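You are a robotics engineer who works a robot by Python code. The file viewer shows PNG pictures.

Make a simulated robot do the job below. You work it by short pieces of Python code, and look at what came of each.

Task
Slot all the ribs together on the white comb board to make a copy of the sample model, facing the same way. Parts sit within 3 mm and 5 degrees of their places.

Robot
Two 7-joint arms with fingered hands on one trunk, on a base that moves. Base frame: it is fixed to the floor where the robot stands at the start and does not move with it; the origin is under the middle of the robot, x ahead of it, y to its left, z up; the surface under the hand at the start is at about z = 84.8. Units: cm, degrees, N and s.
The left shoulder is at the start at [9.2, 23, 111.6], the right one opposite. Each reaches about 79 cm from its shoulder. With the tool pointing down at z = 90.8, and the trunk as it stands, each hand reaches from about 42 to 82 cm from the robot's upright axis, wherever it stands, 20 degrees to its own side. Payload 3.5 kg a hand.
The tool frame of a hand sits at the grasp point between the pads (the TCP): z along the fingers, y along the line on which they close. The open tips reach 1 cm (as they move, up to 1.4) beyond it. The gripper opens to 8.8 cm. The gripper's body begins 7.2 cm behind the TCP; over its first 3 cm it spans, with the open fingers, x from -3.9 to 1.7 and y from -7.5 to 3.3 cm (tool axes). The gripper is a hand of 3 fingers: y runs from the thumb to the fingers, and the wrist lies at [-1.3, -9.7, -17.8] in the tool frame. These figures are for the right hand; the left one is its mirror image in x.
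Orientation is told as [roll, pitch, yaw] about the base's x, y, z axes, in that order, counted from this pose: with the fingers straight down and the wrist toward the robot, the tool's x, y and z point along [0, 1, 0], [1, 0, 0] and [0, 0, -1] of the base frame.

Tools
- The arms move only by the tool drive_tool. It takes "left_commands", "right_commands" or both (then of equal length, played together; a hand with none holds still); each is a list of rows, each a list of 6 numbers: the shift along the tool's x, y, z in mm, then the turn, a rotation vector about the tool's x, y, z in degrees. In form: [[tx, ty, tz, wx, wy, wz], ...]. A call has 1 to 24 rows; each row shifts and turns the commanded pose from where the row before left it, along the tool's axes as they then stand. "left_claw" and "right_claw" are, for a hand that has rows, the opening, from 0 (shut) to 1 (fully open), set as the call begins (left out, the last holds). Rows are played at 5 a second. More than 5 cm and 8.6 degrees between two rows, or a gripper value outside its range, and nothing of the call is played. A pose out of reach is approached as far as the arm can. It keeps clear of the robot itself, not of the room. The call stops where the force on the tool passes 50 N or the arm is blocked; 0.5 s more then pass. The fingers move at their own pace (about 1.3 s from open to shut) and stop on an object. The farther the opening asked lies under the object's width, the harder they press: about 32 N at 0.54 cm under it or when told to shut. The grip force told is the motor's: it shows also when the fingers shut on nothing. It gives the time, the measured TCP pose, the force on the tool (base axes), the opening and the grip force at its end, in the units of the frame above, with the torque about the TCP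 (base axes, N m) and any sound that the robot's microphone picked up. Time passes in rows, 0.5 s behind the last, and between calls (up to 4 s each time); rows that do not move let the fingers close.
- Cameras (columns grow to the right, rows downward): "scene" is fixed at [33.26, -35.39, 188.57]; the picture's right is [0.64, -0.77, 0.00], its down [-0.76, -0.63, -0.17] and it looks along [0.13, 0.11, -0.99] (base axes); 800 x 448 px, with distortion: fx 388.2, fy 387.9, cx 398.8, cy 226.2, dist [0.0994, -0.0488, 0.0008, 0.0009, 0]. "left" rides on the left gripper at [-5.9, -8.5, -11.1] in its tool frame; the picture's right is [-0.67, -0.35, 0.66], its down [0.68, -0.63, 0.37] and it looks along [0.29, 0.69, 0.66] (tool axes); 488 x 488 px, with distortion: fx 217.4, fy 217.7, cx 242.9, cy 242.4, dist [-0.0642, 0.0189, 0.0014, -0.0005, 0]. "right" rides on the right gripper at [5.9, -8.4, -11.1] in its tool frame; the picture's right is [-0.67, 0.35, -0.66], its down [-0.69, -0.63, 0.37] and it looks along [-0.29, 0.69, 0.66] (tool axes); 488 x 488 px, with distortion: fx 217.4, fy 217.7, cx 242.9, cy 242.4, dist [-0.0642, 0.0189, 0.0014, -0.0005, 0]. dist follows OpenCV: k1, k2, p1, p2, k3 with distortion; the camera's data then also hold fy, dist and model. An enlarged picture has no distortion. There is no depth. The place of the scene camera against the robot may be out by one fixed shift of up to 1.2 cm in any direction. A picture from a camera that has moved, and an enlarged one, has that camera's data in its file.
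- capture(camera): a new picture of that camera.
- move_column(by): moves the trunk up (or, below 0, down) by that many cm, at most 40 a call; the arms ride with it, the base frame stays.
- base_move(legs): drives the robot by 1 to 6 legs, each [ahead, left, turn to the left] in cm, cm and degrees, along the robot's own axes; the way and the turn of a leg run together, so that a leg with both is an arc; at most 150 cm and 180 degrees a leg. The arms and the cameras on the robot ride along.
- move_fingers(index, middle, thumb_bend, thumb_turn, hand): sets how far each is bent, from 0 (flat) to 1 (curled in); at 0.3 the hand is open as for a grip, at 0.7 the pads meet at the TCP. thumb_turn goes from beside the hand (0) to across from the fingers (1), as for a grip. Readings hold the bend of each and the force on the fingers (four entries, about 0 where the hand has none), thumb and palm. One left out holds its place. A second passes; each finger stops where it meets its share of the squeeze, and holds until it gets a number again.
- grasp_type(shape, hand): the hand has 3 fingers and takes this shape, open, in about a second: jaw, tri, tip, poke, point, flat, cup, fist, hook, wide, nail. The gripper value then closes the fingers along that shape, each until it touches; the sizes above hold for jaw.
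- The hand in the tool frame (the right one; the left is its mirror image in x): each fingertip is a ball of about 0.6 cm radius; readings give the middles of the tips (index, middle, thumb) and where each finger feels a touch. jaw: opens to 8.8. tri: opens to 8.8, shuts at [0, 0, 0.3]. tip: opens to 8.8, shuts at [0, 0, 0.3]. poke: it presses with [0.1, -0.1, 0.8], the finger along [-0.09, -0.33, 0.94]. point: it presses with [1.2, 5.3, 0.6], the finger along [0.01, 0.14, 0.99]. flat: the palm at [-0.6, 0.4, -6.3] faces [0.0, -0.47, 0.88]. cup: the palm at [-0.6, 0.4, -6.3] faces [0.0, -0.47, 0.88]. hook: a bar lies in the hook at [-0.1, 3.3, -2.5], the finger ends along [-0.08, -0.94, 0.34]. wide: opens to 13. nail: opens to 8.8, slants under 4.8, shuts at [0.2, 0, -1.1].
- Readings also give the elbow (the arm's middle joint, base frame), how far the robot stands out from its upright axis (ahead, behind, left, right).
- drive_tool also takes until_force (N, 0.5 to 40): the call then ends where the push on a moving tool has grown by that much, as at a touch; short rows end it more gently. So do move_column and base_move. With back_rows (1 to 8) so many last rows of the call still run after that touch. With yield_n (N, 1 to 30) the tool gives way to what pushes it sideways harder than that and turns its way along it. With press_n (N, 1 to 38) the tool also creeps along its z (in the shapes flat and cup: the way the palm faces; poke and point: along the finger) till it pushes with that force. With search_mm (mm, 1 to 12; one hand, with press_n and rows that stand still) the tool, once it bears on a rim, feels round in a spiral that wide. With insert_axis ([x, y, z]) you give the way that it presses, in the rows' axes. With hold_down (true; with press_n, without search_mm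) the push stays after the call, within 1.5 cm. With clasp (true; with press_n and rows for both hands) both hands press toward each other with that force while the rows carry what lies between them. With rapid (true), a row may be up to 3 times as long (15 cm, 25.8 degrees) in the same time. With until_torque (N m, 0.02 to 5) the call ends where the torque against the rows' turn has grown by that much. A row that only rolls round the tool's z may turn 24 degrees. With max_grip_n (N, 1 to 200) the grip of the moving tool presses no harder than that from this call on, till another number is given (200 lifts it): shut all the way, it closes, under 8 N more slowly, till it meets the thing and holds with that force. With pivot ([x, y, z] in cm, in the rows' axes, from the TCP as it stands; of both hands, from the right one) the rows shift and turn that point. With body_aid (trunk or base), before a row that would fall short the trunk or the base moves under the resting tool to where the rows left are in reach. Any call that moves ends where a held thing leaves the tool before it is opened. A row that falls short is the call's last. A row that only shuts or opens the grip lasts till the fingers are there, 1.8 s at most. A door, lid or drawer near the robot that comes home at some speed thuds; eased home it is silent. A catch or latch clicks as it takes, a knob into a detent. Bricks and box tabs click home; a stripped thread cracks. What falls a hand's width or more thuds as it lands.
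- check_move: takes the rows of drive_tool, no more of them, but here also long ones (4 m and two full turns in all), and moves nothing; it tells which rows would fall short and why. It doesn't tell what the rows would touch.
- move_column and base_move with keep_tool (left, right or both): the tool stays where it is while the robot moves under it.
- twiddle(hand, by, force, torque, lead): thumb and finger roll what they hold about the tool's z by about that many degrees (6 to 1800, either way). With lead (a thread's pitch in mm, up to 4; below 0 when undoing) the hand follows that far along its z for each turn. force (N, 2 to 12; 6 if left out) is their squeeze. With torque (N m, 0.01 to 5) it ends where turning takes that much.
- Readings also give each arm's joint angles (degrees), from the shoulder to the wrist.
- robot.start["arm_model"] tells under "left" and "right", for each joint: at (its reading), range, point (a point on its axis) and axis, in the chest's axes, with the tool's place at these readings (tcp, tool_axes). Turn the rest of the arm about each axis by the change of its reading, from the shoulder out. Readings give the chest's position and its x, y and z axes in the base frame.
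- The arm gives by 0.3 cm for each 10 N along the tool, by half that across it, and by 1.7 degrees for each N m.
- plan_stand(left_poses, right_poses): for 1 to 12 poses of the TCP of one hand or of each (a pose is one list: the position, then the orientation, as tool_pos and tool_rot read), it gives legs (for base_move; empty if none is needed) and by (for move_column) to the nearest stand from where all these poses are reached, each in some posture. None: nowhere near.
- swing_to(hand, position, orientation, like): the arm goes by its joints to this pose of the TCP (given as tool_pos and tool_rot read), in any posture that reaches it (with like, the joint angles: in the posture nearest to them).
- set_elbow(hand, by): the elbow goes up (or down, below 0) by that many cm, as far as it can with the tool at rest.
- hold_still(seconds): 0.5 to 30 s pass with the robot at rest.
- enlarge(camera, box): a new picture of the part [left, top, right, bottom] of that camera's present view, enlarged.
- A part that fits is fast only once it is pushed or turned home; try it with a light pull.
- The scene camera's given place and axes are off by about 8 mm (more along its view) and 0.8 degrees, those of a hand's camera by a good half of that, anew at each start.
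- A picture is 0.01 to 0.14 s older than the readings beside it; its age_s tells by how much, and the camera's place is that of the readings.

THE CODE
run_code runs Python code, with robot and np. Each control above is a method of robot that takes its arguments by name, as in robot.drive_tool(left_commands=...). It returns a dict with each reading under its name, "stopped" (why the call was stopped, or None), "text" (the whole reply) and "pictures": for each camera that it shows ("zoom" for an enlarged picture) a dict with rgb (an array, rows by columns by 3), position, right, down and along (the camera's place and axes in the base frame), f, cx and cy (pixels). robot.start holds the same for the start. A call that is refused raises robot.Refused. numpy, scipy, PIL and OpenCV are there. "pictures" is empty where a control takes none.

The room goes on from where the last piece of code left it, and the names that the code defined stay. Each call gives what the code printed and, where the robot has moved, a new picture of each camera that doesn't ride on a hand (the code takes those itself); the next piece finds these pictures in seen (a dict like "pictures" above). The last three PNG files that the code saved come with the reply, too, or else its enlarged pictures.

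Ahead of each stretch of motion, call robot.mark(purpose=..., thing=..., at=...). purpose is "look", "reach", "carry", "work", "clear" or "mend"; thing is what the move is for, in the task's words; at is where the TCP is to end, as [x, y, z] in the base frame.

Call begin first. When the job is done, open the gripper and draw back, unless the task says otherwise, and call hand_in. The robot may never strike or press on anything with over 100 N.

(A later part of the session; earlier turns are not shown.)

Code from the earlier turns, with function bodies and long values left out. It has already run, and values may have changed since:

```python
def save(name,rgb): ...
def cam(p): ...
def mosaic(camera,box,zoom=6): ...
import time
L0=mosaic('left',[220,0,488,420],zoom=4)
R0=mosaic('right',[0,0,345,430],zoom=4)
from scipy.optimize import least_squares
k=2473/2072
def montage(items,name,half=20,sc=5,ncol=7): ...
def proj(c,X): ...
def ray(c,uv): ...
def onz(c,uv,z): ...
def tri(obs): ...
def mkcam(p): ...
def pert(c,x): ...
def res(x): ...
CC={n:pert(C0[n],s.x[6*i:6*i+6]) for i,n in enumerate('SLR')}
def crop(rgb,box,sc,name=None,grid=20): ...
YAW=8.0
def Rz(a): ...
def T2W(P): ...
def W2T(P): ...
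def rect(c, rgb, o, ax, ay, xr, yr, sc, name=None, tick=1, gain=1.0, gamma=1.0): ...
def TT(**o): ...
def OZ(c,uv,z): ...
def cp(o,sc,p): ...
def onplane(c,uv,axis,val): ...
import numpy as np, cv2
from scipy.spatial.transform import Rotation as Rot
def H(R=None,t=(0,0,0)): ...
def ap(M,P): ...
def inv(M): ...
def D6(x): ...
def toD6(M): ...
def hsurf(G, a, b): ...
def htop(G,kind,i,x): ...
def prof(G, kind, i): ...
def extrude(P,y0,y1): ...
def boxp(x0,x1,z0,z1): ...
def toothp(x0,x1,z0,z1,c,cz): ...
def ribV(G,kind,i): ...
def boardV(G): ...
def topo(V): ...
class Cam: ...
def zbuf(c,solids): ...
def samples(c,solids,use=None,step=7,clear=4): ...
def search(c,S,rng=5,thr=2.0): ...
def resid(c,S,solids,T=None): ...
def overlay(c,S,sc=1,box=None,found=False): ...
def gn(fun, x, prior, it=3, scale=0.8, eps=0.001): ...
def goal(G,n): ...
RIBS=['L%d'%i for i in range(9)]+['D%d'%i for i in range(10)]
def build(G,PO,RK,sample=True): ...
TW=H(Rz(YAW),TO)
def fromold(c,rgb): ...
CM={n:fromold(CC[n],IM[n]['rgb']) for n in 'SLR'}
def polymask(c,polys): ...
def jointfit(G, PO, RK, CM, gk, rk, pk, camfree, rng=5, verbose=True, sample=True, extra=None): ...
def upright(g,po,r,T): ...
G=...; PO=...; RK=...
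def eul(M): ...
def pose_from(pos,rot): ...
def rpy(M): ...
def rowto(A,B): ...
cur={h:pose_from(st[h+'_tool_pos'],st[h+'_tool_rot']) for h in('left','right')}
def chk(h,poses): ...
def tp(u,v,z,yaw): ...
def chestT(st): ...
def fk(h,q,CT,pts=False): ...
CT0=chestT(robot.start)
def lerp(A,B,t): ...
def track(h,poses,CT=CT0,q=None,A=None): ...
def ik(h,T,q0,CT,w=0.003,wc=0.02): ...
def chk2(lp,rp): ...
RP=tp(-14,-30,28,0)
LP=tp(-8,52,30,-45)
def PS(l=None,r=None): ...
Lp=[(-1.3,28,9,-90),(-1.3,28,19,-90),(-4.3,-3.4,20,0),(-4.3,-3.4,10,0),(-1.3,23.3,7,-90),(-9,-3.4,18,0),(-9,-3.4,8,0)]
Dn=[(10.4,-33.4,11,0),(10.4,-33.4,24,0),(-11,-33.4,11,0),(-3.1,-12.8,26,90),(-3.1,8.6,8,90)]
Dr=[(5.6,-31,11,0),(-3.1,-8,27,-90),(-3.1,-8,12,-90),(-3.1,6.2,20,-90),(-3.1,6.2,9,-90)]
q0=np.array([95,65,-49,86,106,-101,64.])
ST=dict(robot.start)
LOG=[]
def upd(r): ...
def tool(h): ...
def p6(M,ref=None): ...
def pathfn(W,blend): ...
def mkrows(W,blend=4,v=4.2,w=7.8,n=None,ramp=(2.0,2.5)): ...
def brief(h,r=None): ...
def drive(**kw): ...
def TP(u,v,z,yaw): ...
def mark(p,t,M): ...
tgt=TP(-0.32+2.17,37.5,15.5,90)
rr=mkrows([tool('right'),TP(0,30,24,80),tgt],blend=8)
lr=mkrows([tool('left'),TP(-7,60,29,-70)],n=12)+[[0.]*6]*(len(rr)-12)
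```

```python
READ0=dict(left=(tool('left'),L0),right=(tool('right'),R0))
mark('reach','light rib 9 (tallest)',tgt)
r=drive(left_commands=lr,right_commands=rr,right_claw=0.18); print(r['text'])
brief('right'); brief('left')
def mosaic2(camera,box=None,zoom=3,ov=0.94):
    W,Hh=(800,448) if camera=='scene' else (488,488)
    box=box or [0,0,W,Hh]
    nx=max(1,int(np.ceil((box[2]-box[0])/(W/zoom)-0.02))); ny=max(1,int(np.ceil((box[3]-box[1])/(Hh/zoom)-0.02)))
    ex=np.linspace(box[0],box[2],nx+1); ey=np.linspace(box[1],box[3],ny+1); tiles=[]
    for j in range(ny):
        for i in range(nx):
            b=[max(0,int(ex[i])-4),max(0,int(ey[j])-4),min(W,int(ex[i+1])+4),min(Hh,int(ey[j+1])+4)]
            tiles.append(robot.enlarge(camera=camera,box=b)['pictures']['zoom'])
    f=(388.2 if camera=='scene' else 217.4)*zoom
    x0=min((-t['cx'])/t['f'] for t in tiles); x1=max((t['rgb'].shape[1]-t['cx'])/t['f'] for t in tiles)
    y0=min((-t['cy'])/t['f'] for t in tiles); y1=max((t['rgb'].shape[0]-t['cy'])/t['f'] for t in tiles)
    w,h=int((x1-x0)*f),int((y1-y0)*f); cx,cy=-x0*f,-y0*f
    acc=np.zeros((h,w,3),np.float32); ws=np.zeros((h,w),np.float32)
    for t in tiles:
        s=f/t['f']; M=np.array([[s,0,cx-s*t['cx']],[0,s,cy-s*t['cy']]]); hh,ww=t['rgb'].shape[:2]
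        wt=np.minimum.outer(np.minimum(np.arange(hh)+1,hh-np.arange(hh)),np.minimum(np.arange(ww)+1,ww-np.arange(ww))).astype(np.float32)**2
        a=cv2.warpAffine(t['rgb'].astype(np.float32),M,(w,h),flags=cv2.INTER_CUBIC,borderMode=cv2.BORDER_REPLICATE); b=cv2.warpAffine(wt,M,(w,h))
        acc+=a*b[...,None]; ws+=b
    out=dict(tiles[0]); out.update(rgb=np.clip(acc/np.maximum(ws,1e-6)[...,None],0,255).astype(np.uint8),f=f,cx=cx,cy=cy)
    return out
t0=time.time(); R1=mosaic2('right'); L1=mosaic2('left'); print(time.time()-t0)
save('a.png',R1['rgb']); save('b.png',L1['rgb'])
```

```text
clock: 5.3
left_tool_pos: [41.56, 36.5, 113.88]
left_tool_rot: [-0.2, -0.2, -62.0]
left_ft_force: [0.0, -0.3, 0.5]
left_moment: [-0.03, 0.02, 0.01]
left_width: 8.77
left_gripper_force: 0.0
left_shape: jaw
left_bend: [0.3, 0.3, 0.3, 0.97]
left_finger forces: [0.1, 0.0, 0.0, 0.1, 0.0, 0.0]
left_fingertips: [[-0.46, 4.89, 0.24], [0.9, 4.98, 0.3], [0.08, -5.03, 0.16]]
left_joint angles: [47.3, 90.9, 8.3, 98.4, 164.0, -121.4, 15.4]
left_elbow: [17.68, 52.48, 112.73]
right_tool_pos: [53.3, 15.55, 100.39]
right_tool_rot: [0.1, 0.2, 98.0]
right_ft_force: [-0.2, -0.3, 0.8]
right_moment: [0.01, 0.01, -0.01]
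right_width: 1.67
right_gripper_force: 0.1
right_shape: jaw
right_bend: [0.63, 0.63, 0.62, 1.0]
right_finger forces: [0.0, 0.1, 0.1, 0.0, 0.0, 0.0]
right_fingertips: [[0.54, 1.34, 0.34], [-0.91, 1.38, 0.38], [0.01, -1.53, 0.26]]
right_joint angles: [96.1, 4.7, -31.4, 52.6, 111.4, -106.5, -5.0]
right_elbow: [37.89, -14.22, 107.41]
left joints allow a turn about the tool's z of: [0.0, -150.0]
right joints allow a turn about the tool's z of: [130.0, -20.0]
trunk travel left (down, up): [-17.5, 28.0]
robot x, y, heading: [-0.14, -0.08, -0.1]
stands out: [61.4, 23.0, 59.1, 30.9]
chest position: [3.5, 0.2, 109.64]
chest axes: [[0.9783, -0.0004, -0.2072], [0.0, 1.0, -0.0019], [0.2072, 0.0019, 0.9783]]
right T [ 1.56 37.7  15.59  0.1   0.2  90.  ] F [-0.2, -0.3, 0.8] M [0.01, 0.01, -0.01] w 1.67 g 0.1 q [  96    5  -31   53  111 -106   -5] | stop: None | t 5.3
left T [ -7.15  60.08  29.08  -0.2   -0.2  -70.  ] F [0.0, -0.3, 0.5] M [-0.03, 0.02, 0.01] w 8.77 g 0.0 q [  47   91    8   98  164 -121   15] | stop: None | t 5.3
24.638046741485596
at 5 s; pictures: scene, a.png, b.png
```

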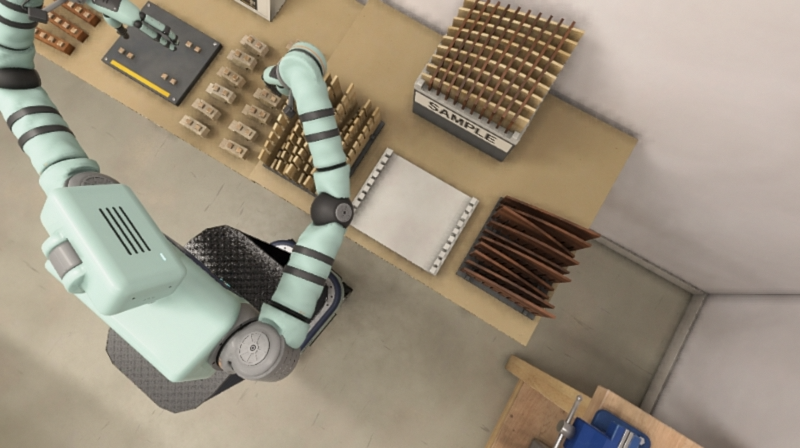

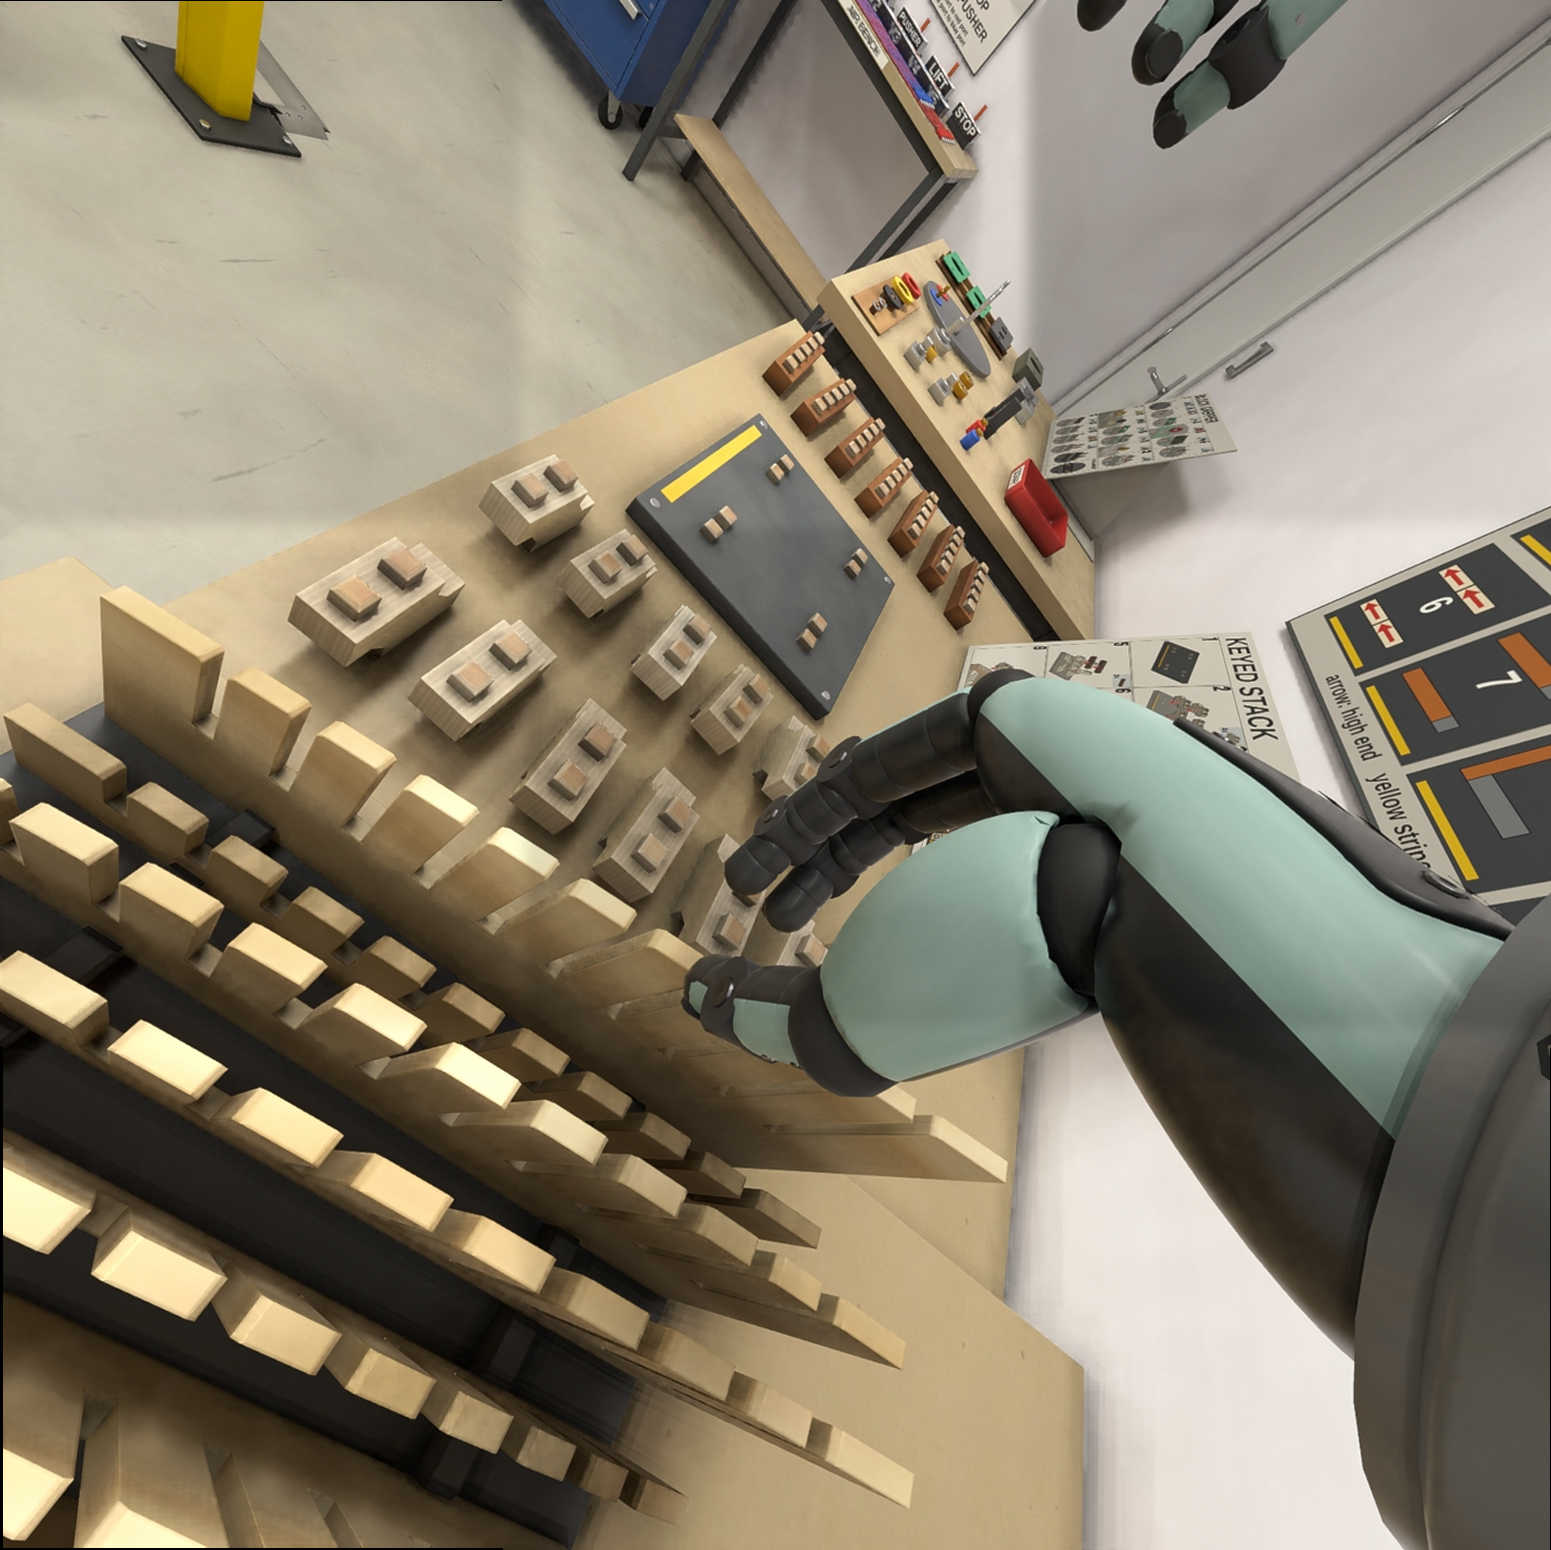

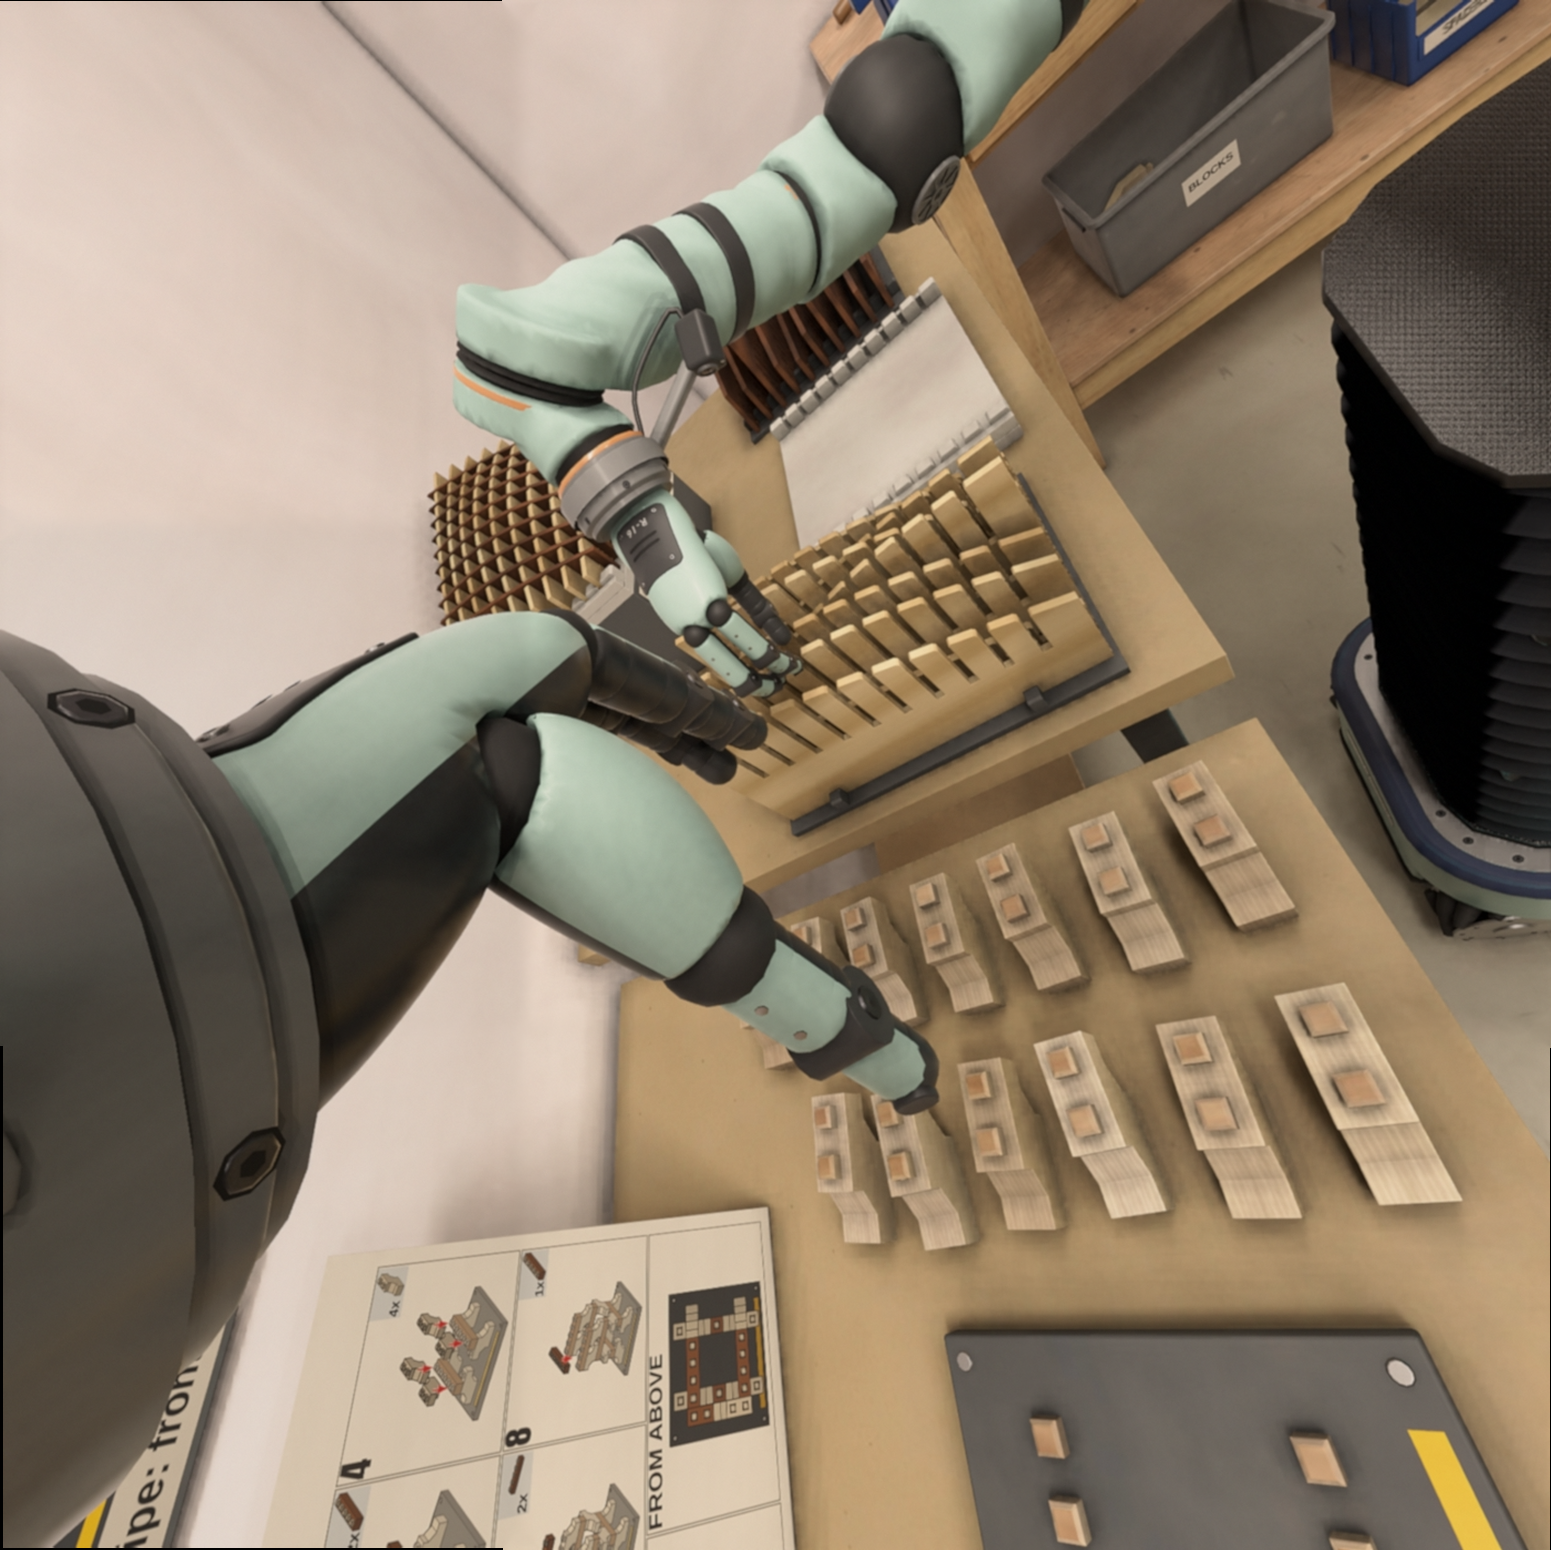

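```python
def repcam(p):
    c=cam(p); return H(c['R'].T,c['C'])
def small(c,s):
    o=Cam(c.T.copy(),c.f*s,(c.cx+.5)*s-.5,(c.cy+.5)*s-.5,cv2.resize(c.rgb,None,fx=s,fy=s,interpolation=cv2.INTER_AREA))
    if c.mask is not None: o.mask=cv2.resize(c.mask,o.rgb.shape[1::-1],interpolation=cv2.INTER_NEAREST)
    return o
def fitcam(c,SO,use=None,sched=((0.33,8),(0.33,6),(0.33,4),(1,6),(1,4),(1,3)),sg=(.5,.5,.5,1,1,1)):
    sg=np.array(sg,float)
    for s,rng in sched:
        cc=c if s==1 else small(c,s)
        S=search(cc,samples(cc,SO,use,step=7 if s==1 else 4,clear=4 if s==1 else 2.2),rng)
        x,cov,r=gn(lambda x:resid(cc,S,SO,cc.T@D6(x)),np.zeros(6),lambda x:x/sg,scale=0.8 if rng<=4 else 2)
        c.T=c.T@D6(x)
    S=search(c,samples(c,SO,use),3); o=np.concatenate([s['off'][s['w']>0] for s in S.values()])
    return S,cov,(len(o),round(float(np.mean(np.abs(o)<1)),2))
DX={'right':inv(repcam(R0))@TW@CM['R'].T,'left':inv(repcam(L0))@TW@CM['L'].T}
def handcam(h,p): return Cam(inv(TW)@repcam(p)@DX[h],p['f'],p['cx'],p['cy'],p['rgb'])
HANDR=[(715,850),(830,730),(960,680),(1010,655),(1120,680),(1330,770),(1560,890),(1560,1560),(1370,1560),(1340,1370),(1200,1230),(1085,1030),(880,1110),(780,1085),(670,1020),(675,950),(760,940),(720,900)]
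cR=handcam('right',R1); cR.mask=polymask(cR,[HANDR])
cL=handcam('left',L1); cL.mask=polymask(cL,[[(0,620),(190,720),(400,615),(580,600),(780,720),(740,800),(790,930),(950,1060),(940,1130),(780,1080),(480,900),(330,1120),(160,1560),(0,1560)],[(440,270),(610,220),(820,100),(890,0),(1100,0),(970,170),(900,260),(740,360),(720,400),(690,500),(810,650),(810,710),(740,710),(560,540),(445,420)]])
SO=build(G,PO,RK)
SR,cov,qq=fitcam(cR,SO); print(qq,toD6(inv(handcam('right',R1).T)@cR.T))
SL,cov,qq=fitcam(cL,SO); print(qq,toD6(inv(handcam('left',L1).T)@cL.T))
save('a.png',overlay(cR,SR)); save('b.png',overlay(cL,SL,1.6,(400,250,1200,900)))
```

```text
(1427, 0.43) [-0.27 -0.17  0.03 -0.8  -0.33 -0.11]
(937, 0.86) [-0.43 -0.46  0.65 -0.02  0.02 -0.11]
at 5 s; pictures: a.png, b.png
```

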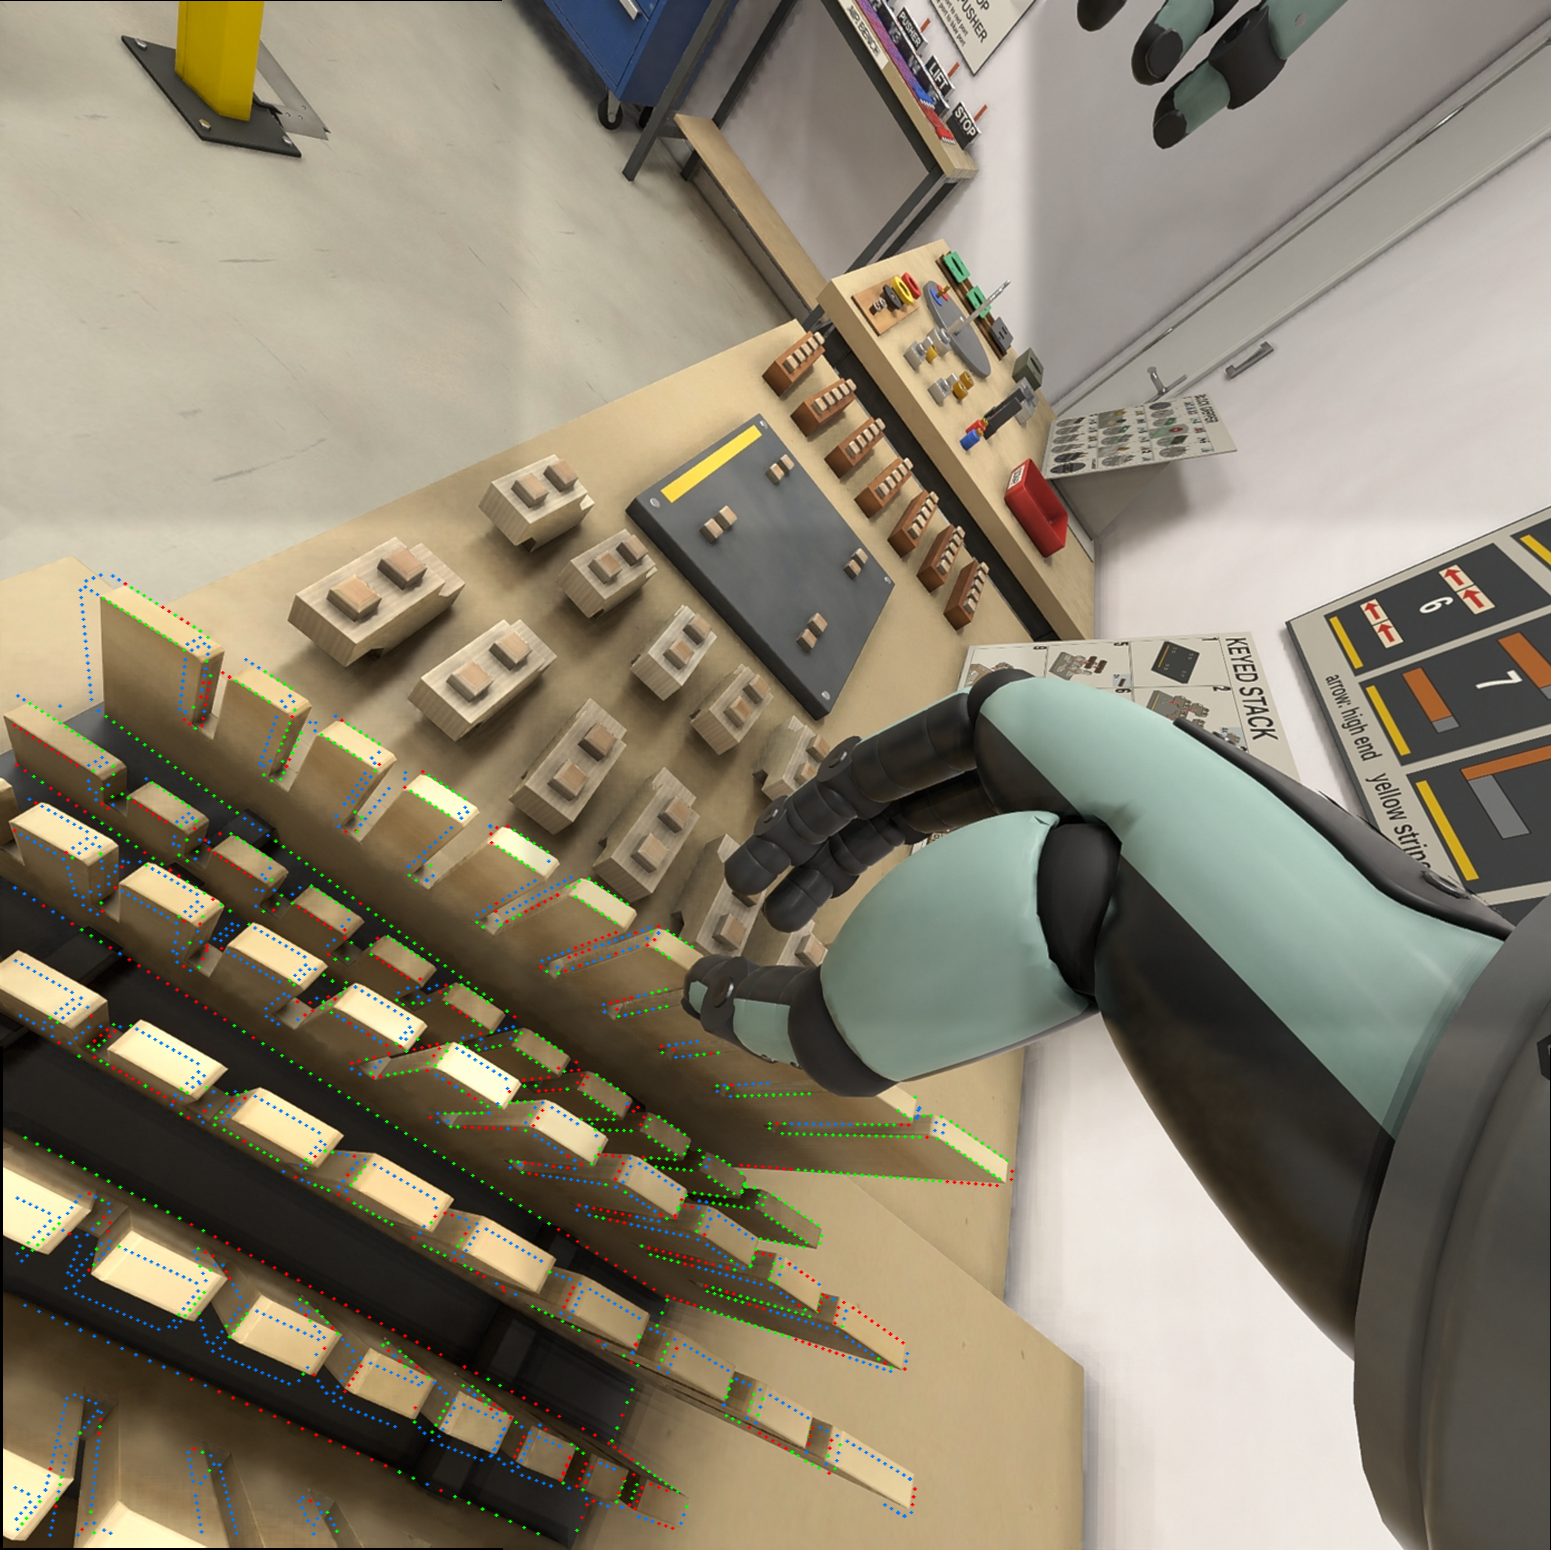

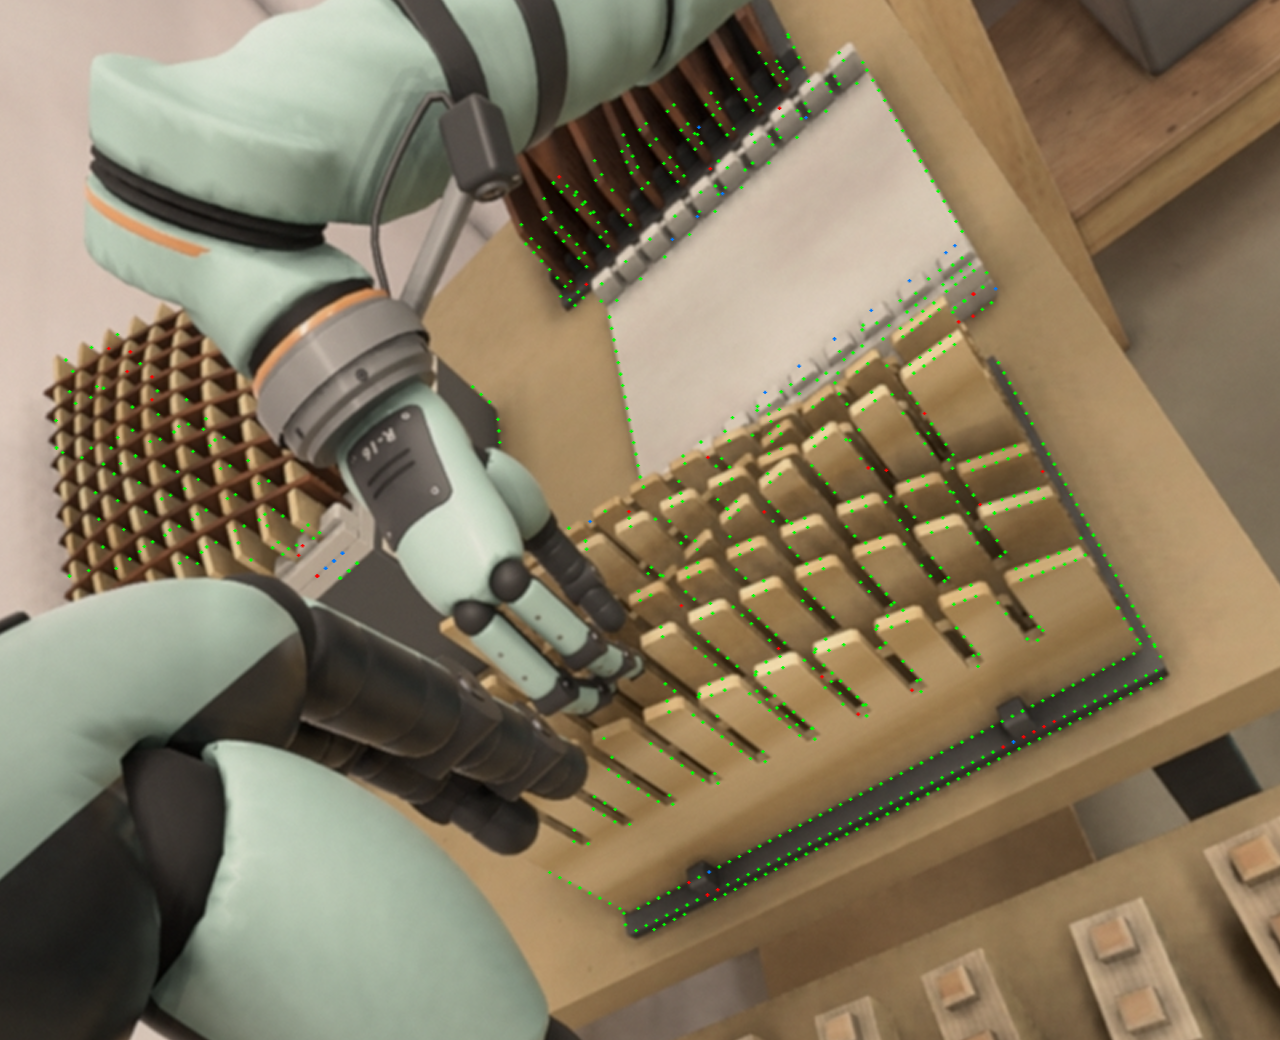

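```python
def ribpt(n,end,top,side=-1): 
    L=G['Ll'] if n[0]=='L' else G['Ld']
    return ap(PO[n],(end*L,side*G['t']/2,htop(G,n[0],int(n[1:]),end*L) if top else 0))
seeds=[(ribpt('L8',-1,1),(102,596)),(ribpt('L8',-1,0),(105,716)),(ribpt('L8',1,1),(1006,1182)),(ribpt('L5',1,1),(902,1367)),(ribpt('L6',1,1),(910,1506)),(ribpt('L0',-1,1),(4,715))]
def seedcam(c,seeds):
    P=np.array([s_[0] for s_ in seeds]); U=np.array([s_[1] for s_ in seeds],float)
    r=least_squares(lambda x:np.r_[(c.proj(P,c.T@D6(x))-U).ravel(),x/1.0],np.zeros(6)); c.T=c.T@D6(r.x); return r.fun
cR.T=handcam('right',R1).T; print(seedcam(cR,seeds))
SR,cov,qq=fitcam(cR,SO,sched=((1,6),(1,4),(1,3))); print(qq,toD6(inv(handcam('right',R1).T)@cR.T))
save('a.png',overlay(cR,SR,1,(0,500,1100,1550)))
OBS=[dict(h='right',rep=repcam(R0),T=CM['R'].T,tool=READ0['right'][0],st=0),dict(h='left',rep=repcam(L0),T=CM['L'].T,tool=READ0['left'][0],st=0),
     dict(h='right',rep=repcam(R1),T=cR.T,tool=tool('right'),st=0),dict(h='left',rep=repcam(L1),T=cL.T,tool=tool('left'),st=0)]
for o in OBS: print(o['h'],eul(inv(o['tool'])@o['rep']))
def calib(OBS,TWs,fixs=False):
    ns=len(TWs)
    def un(x): return dict(right=D6(x[:6]),left=D6(x[6:12])),x[12],[TWs[i]@D6(x[13+6*i:19+6*i]) for i in range(ns)]
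    def f(x):
        dx,s_,tw=un(x); r=[]
        for o in OBS:
            T=o['T'].copy(); T[:3,3]*=1+s_/100
            r+=list(toD6(inv(o['rep']@dx[o['h']])@tw[o['st']]@T)/[.05,.05,.05,.1,.1,.1])
        r+=list(x[:12]/[.3,.3,.3,.4,.4,.4,.3,.3,.3,.4,.4,.4])+[s_/(0.001 if fixs else 0.5)]
        for t in tw: r+=[np.degrees(t[2,0])/0.1,np.degrees(t[2,1])/0.1]
        r+=[(tw[0][2,3]-0.17-84.8)/0.2]
        return np.array(r)
    r=least_squares(f,np.zeros(13+6*ns),loss='soft_l1',f_scale=2); dx,s_,tw=un(r.x)
    print('dx',r.x[:12],'scale %',round(s_,2),'tw',[eul(t) for t in tw]); print('sd',np.sqrt(np.diag(np.linalg.inv(r.jac.T@r.jac))))
    return dx,s_,tw,r.fun[:6*len(OBS)].reshape(-1,6)*[.05,.05,.05,.1,.1,.1]
dx,s_,tw,rs=calib(OBS,[TW]); print(rs)
```

```text
[-0.3   0.41 -0.03 -0.68 -0.58 -0.43  0.41  0.54  0.11 -0.04  0.32  0.02 -0.46 -0.1  -0.55  0.01  0.22  0.02]
(2315, 0.86) [-0.4  -0.13 -0.47 -0.09  0.09 -0.05]
right [  5.87  -8.42 -11.01  28.97  40.94 152.58]
left [  -5.93   -8.41  -11.23   29.03  -40.96 -152.58]
right [  5.78  -8.54 -11.12  28.98  40.94 152.53]
left [  -5.81   -8.14  -11.1    28.97  -41.01 -152.55]
dx [ 0.19 -0.68  0.1   0.1   0.3  -0.39 -0.33  0.58 -0.54  0.07  0.1  -0.05] scale % 0.76 tw [array([ 57.3 , -21.64,  84.69,  -0.03,   0.02,   8.15])]
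sd [0.13 0.08 0.13 0.1  0.09 0.09 0.13 0.09 0.14 0.1  0.09 0.09 0.16 0.07 0.07 0.19 0.05 0.06 0.09]
[[-0.   -0.02  0.    0.04 -0.02 -0.  ]
 [-0.    0.02 -0.03  0.    0.01  0.06]
 [ 0.01  0.01 -0.   -0.03  0.04 -0.02]
 [-0.01 -0.01  0.02  0.    0.   -0.06]]
at 5 s; pictures: a.png
```

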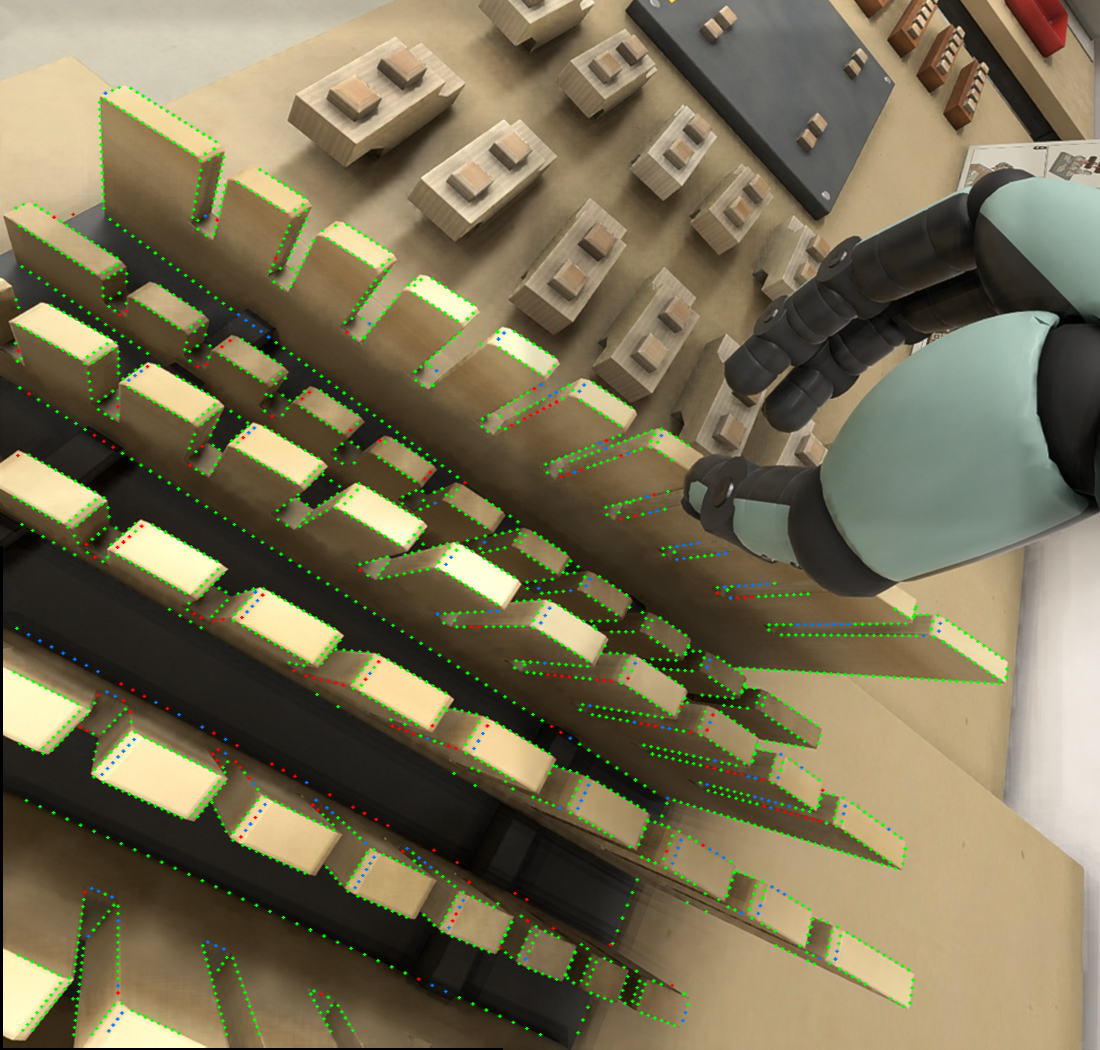

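```python
def rescale(sv):
    global G,RK
    f=1+sv/100
    G={kk:v*f for kk,v in G.items()}; RK={kk:v*f for kk,v in RK.items()}
    for M in list(PO.values())+[c.T for c in CM.values()]+[o['T'] for o in OBS]:
        if id(M) not in done: M[:3,3]*=f; done.add(id(M))
done=set(); rescale(s_)
dx,s_,tw,rs=calib(OBS,tw); DX=dx; TW=tw[0]
XN={'right':H(Rot.from_euler('xyz',[28.99,40.96,152.56],degrees=True).as_matrix(),(5.87,-8.45,-11.1)),'left':H(Rot.from_euler('xyz',[28.99,-40.96,-152.56],degrees=True).as_matrix(),(-5.87,-8.45,-11.1))}
def toolT(h,c): return c.T@inv(DX[h])@inv(XN[h])     # tool in table frame from a fitted hand camera
def drawtips(im,c,Tt,tips,sc,o):
    for t in tips:
        P=ap(Tt,t); q=c.q(P); d=q/np.linalg.norm(q); a=np.cross(d,[0,1,0]); a/=np.linalg.norm(a); b=np.cross(d,a)
        Q=q+0.6*(np.outer(np.cos(np.linspace(0,6.28,40)),a)+np.outer(np.sin(np.linspace(0,6.28,40)),b))
        uv=(np.stack([c.f*Q[:,0]/Q[:,2]+c.cx,c.f*Q[:,1]/Q[:,2]+c.cy],1)-o)*sc
        cv2.polylines(im,[np.round(uv*8).astype(np.int32)],True,(255,0,0),1,cv2.LINE_AA,3)
Tt=toolT('right',cR); print(p6(Tt),p6(inv(TW)@tool('right')))
im=overlay(cR,{},3.5,(660,660,1060,1110)); im=np.clip(255*(im/255.)**0.6,0,255).astype(np.uint8); drawtips(im,cR,Tt,ST['right_fingertips'],3.5,(660,660)); save('a.png',im)
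b=[225,175,275,235]; z=robot.enlarge(camera='left',box=[190,150,275,235])['pictures']['zoom']; cz=Cam(cL.T,z['f'],z['cx'],z['cy'],z['rgb'])
im=overlay(cz,{},2.5); im=np.clip(255*(im/255.)**0.7,0,255).astype(np.uint8); drawtips(im,cz,Tt,ST['right_fingertips'],2.5,(0,0)); save('b.png',im)
z=robot.enlarge(camera='scene',box=[230,40,363,115])['pictures']['zoom']; cs=Cam(CM['S'].T,z['f'],z['cx'],z['cy'],z['rgb'])
im=overlay(cs,{},2); im=np.clip(255*(im/255.)**0.7,0,255).astype(np.uint8); drawtips(im,cs,Tt,ST['right_fingertips'],2,(0,0)); save('c.png',im)
for i in range(3):
    r=robot.capture(camera='right'); print([kk for kk in r],r['pictures']['right']['position'])
```

```text
dx [ 0.2  -0.68  0.1   0.11  0.31 -0.39 -0.33  0.58 -0.56  0.07  0.1  -0.04] scale % 0.05 tw [array([ 57.31, -21.65,  84.68,  -0.02,   0.02,   8.15])]
sd [0.13 0.09 0.13 0.1  0.09 0.09 0.13 0.09 0.14 0.1  0.09 0.09 0.15 0.07 0.07 0.19 0.05 0.06 0.09]
[ 1.4  37.28 15.74  0.04  0.2  89.84] [ 1.3  37.39 15.73  0.08  0.18 89.85]
['stopped', 'text', 'taken', 'pictures'] [ 48.78   6.33 111.55]
['stopped', 'text', 'taken', 'pictures'] [ 48.78   6.33 111.55]
['stopped', 'text', 'taken', 'pictures'] [ 48.78   6.33 111.55]
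at 5 s; pictures: a.png, b.png, c.png
```

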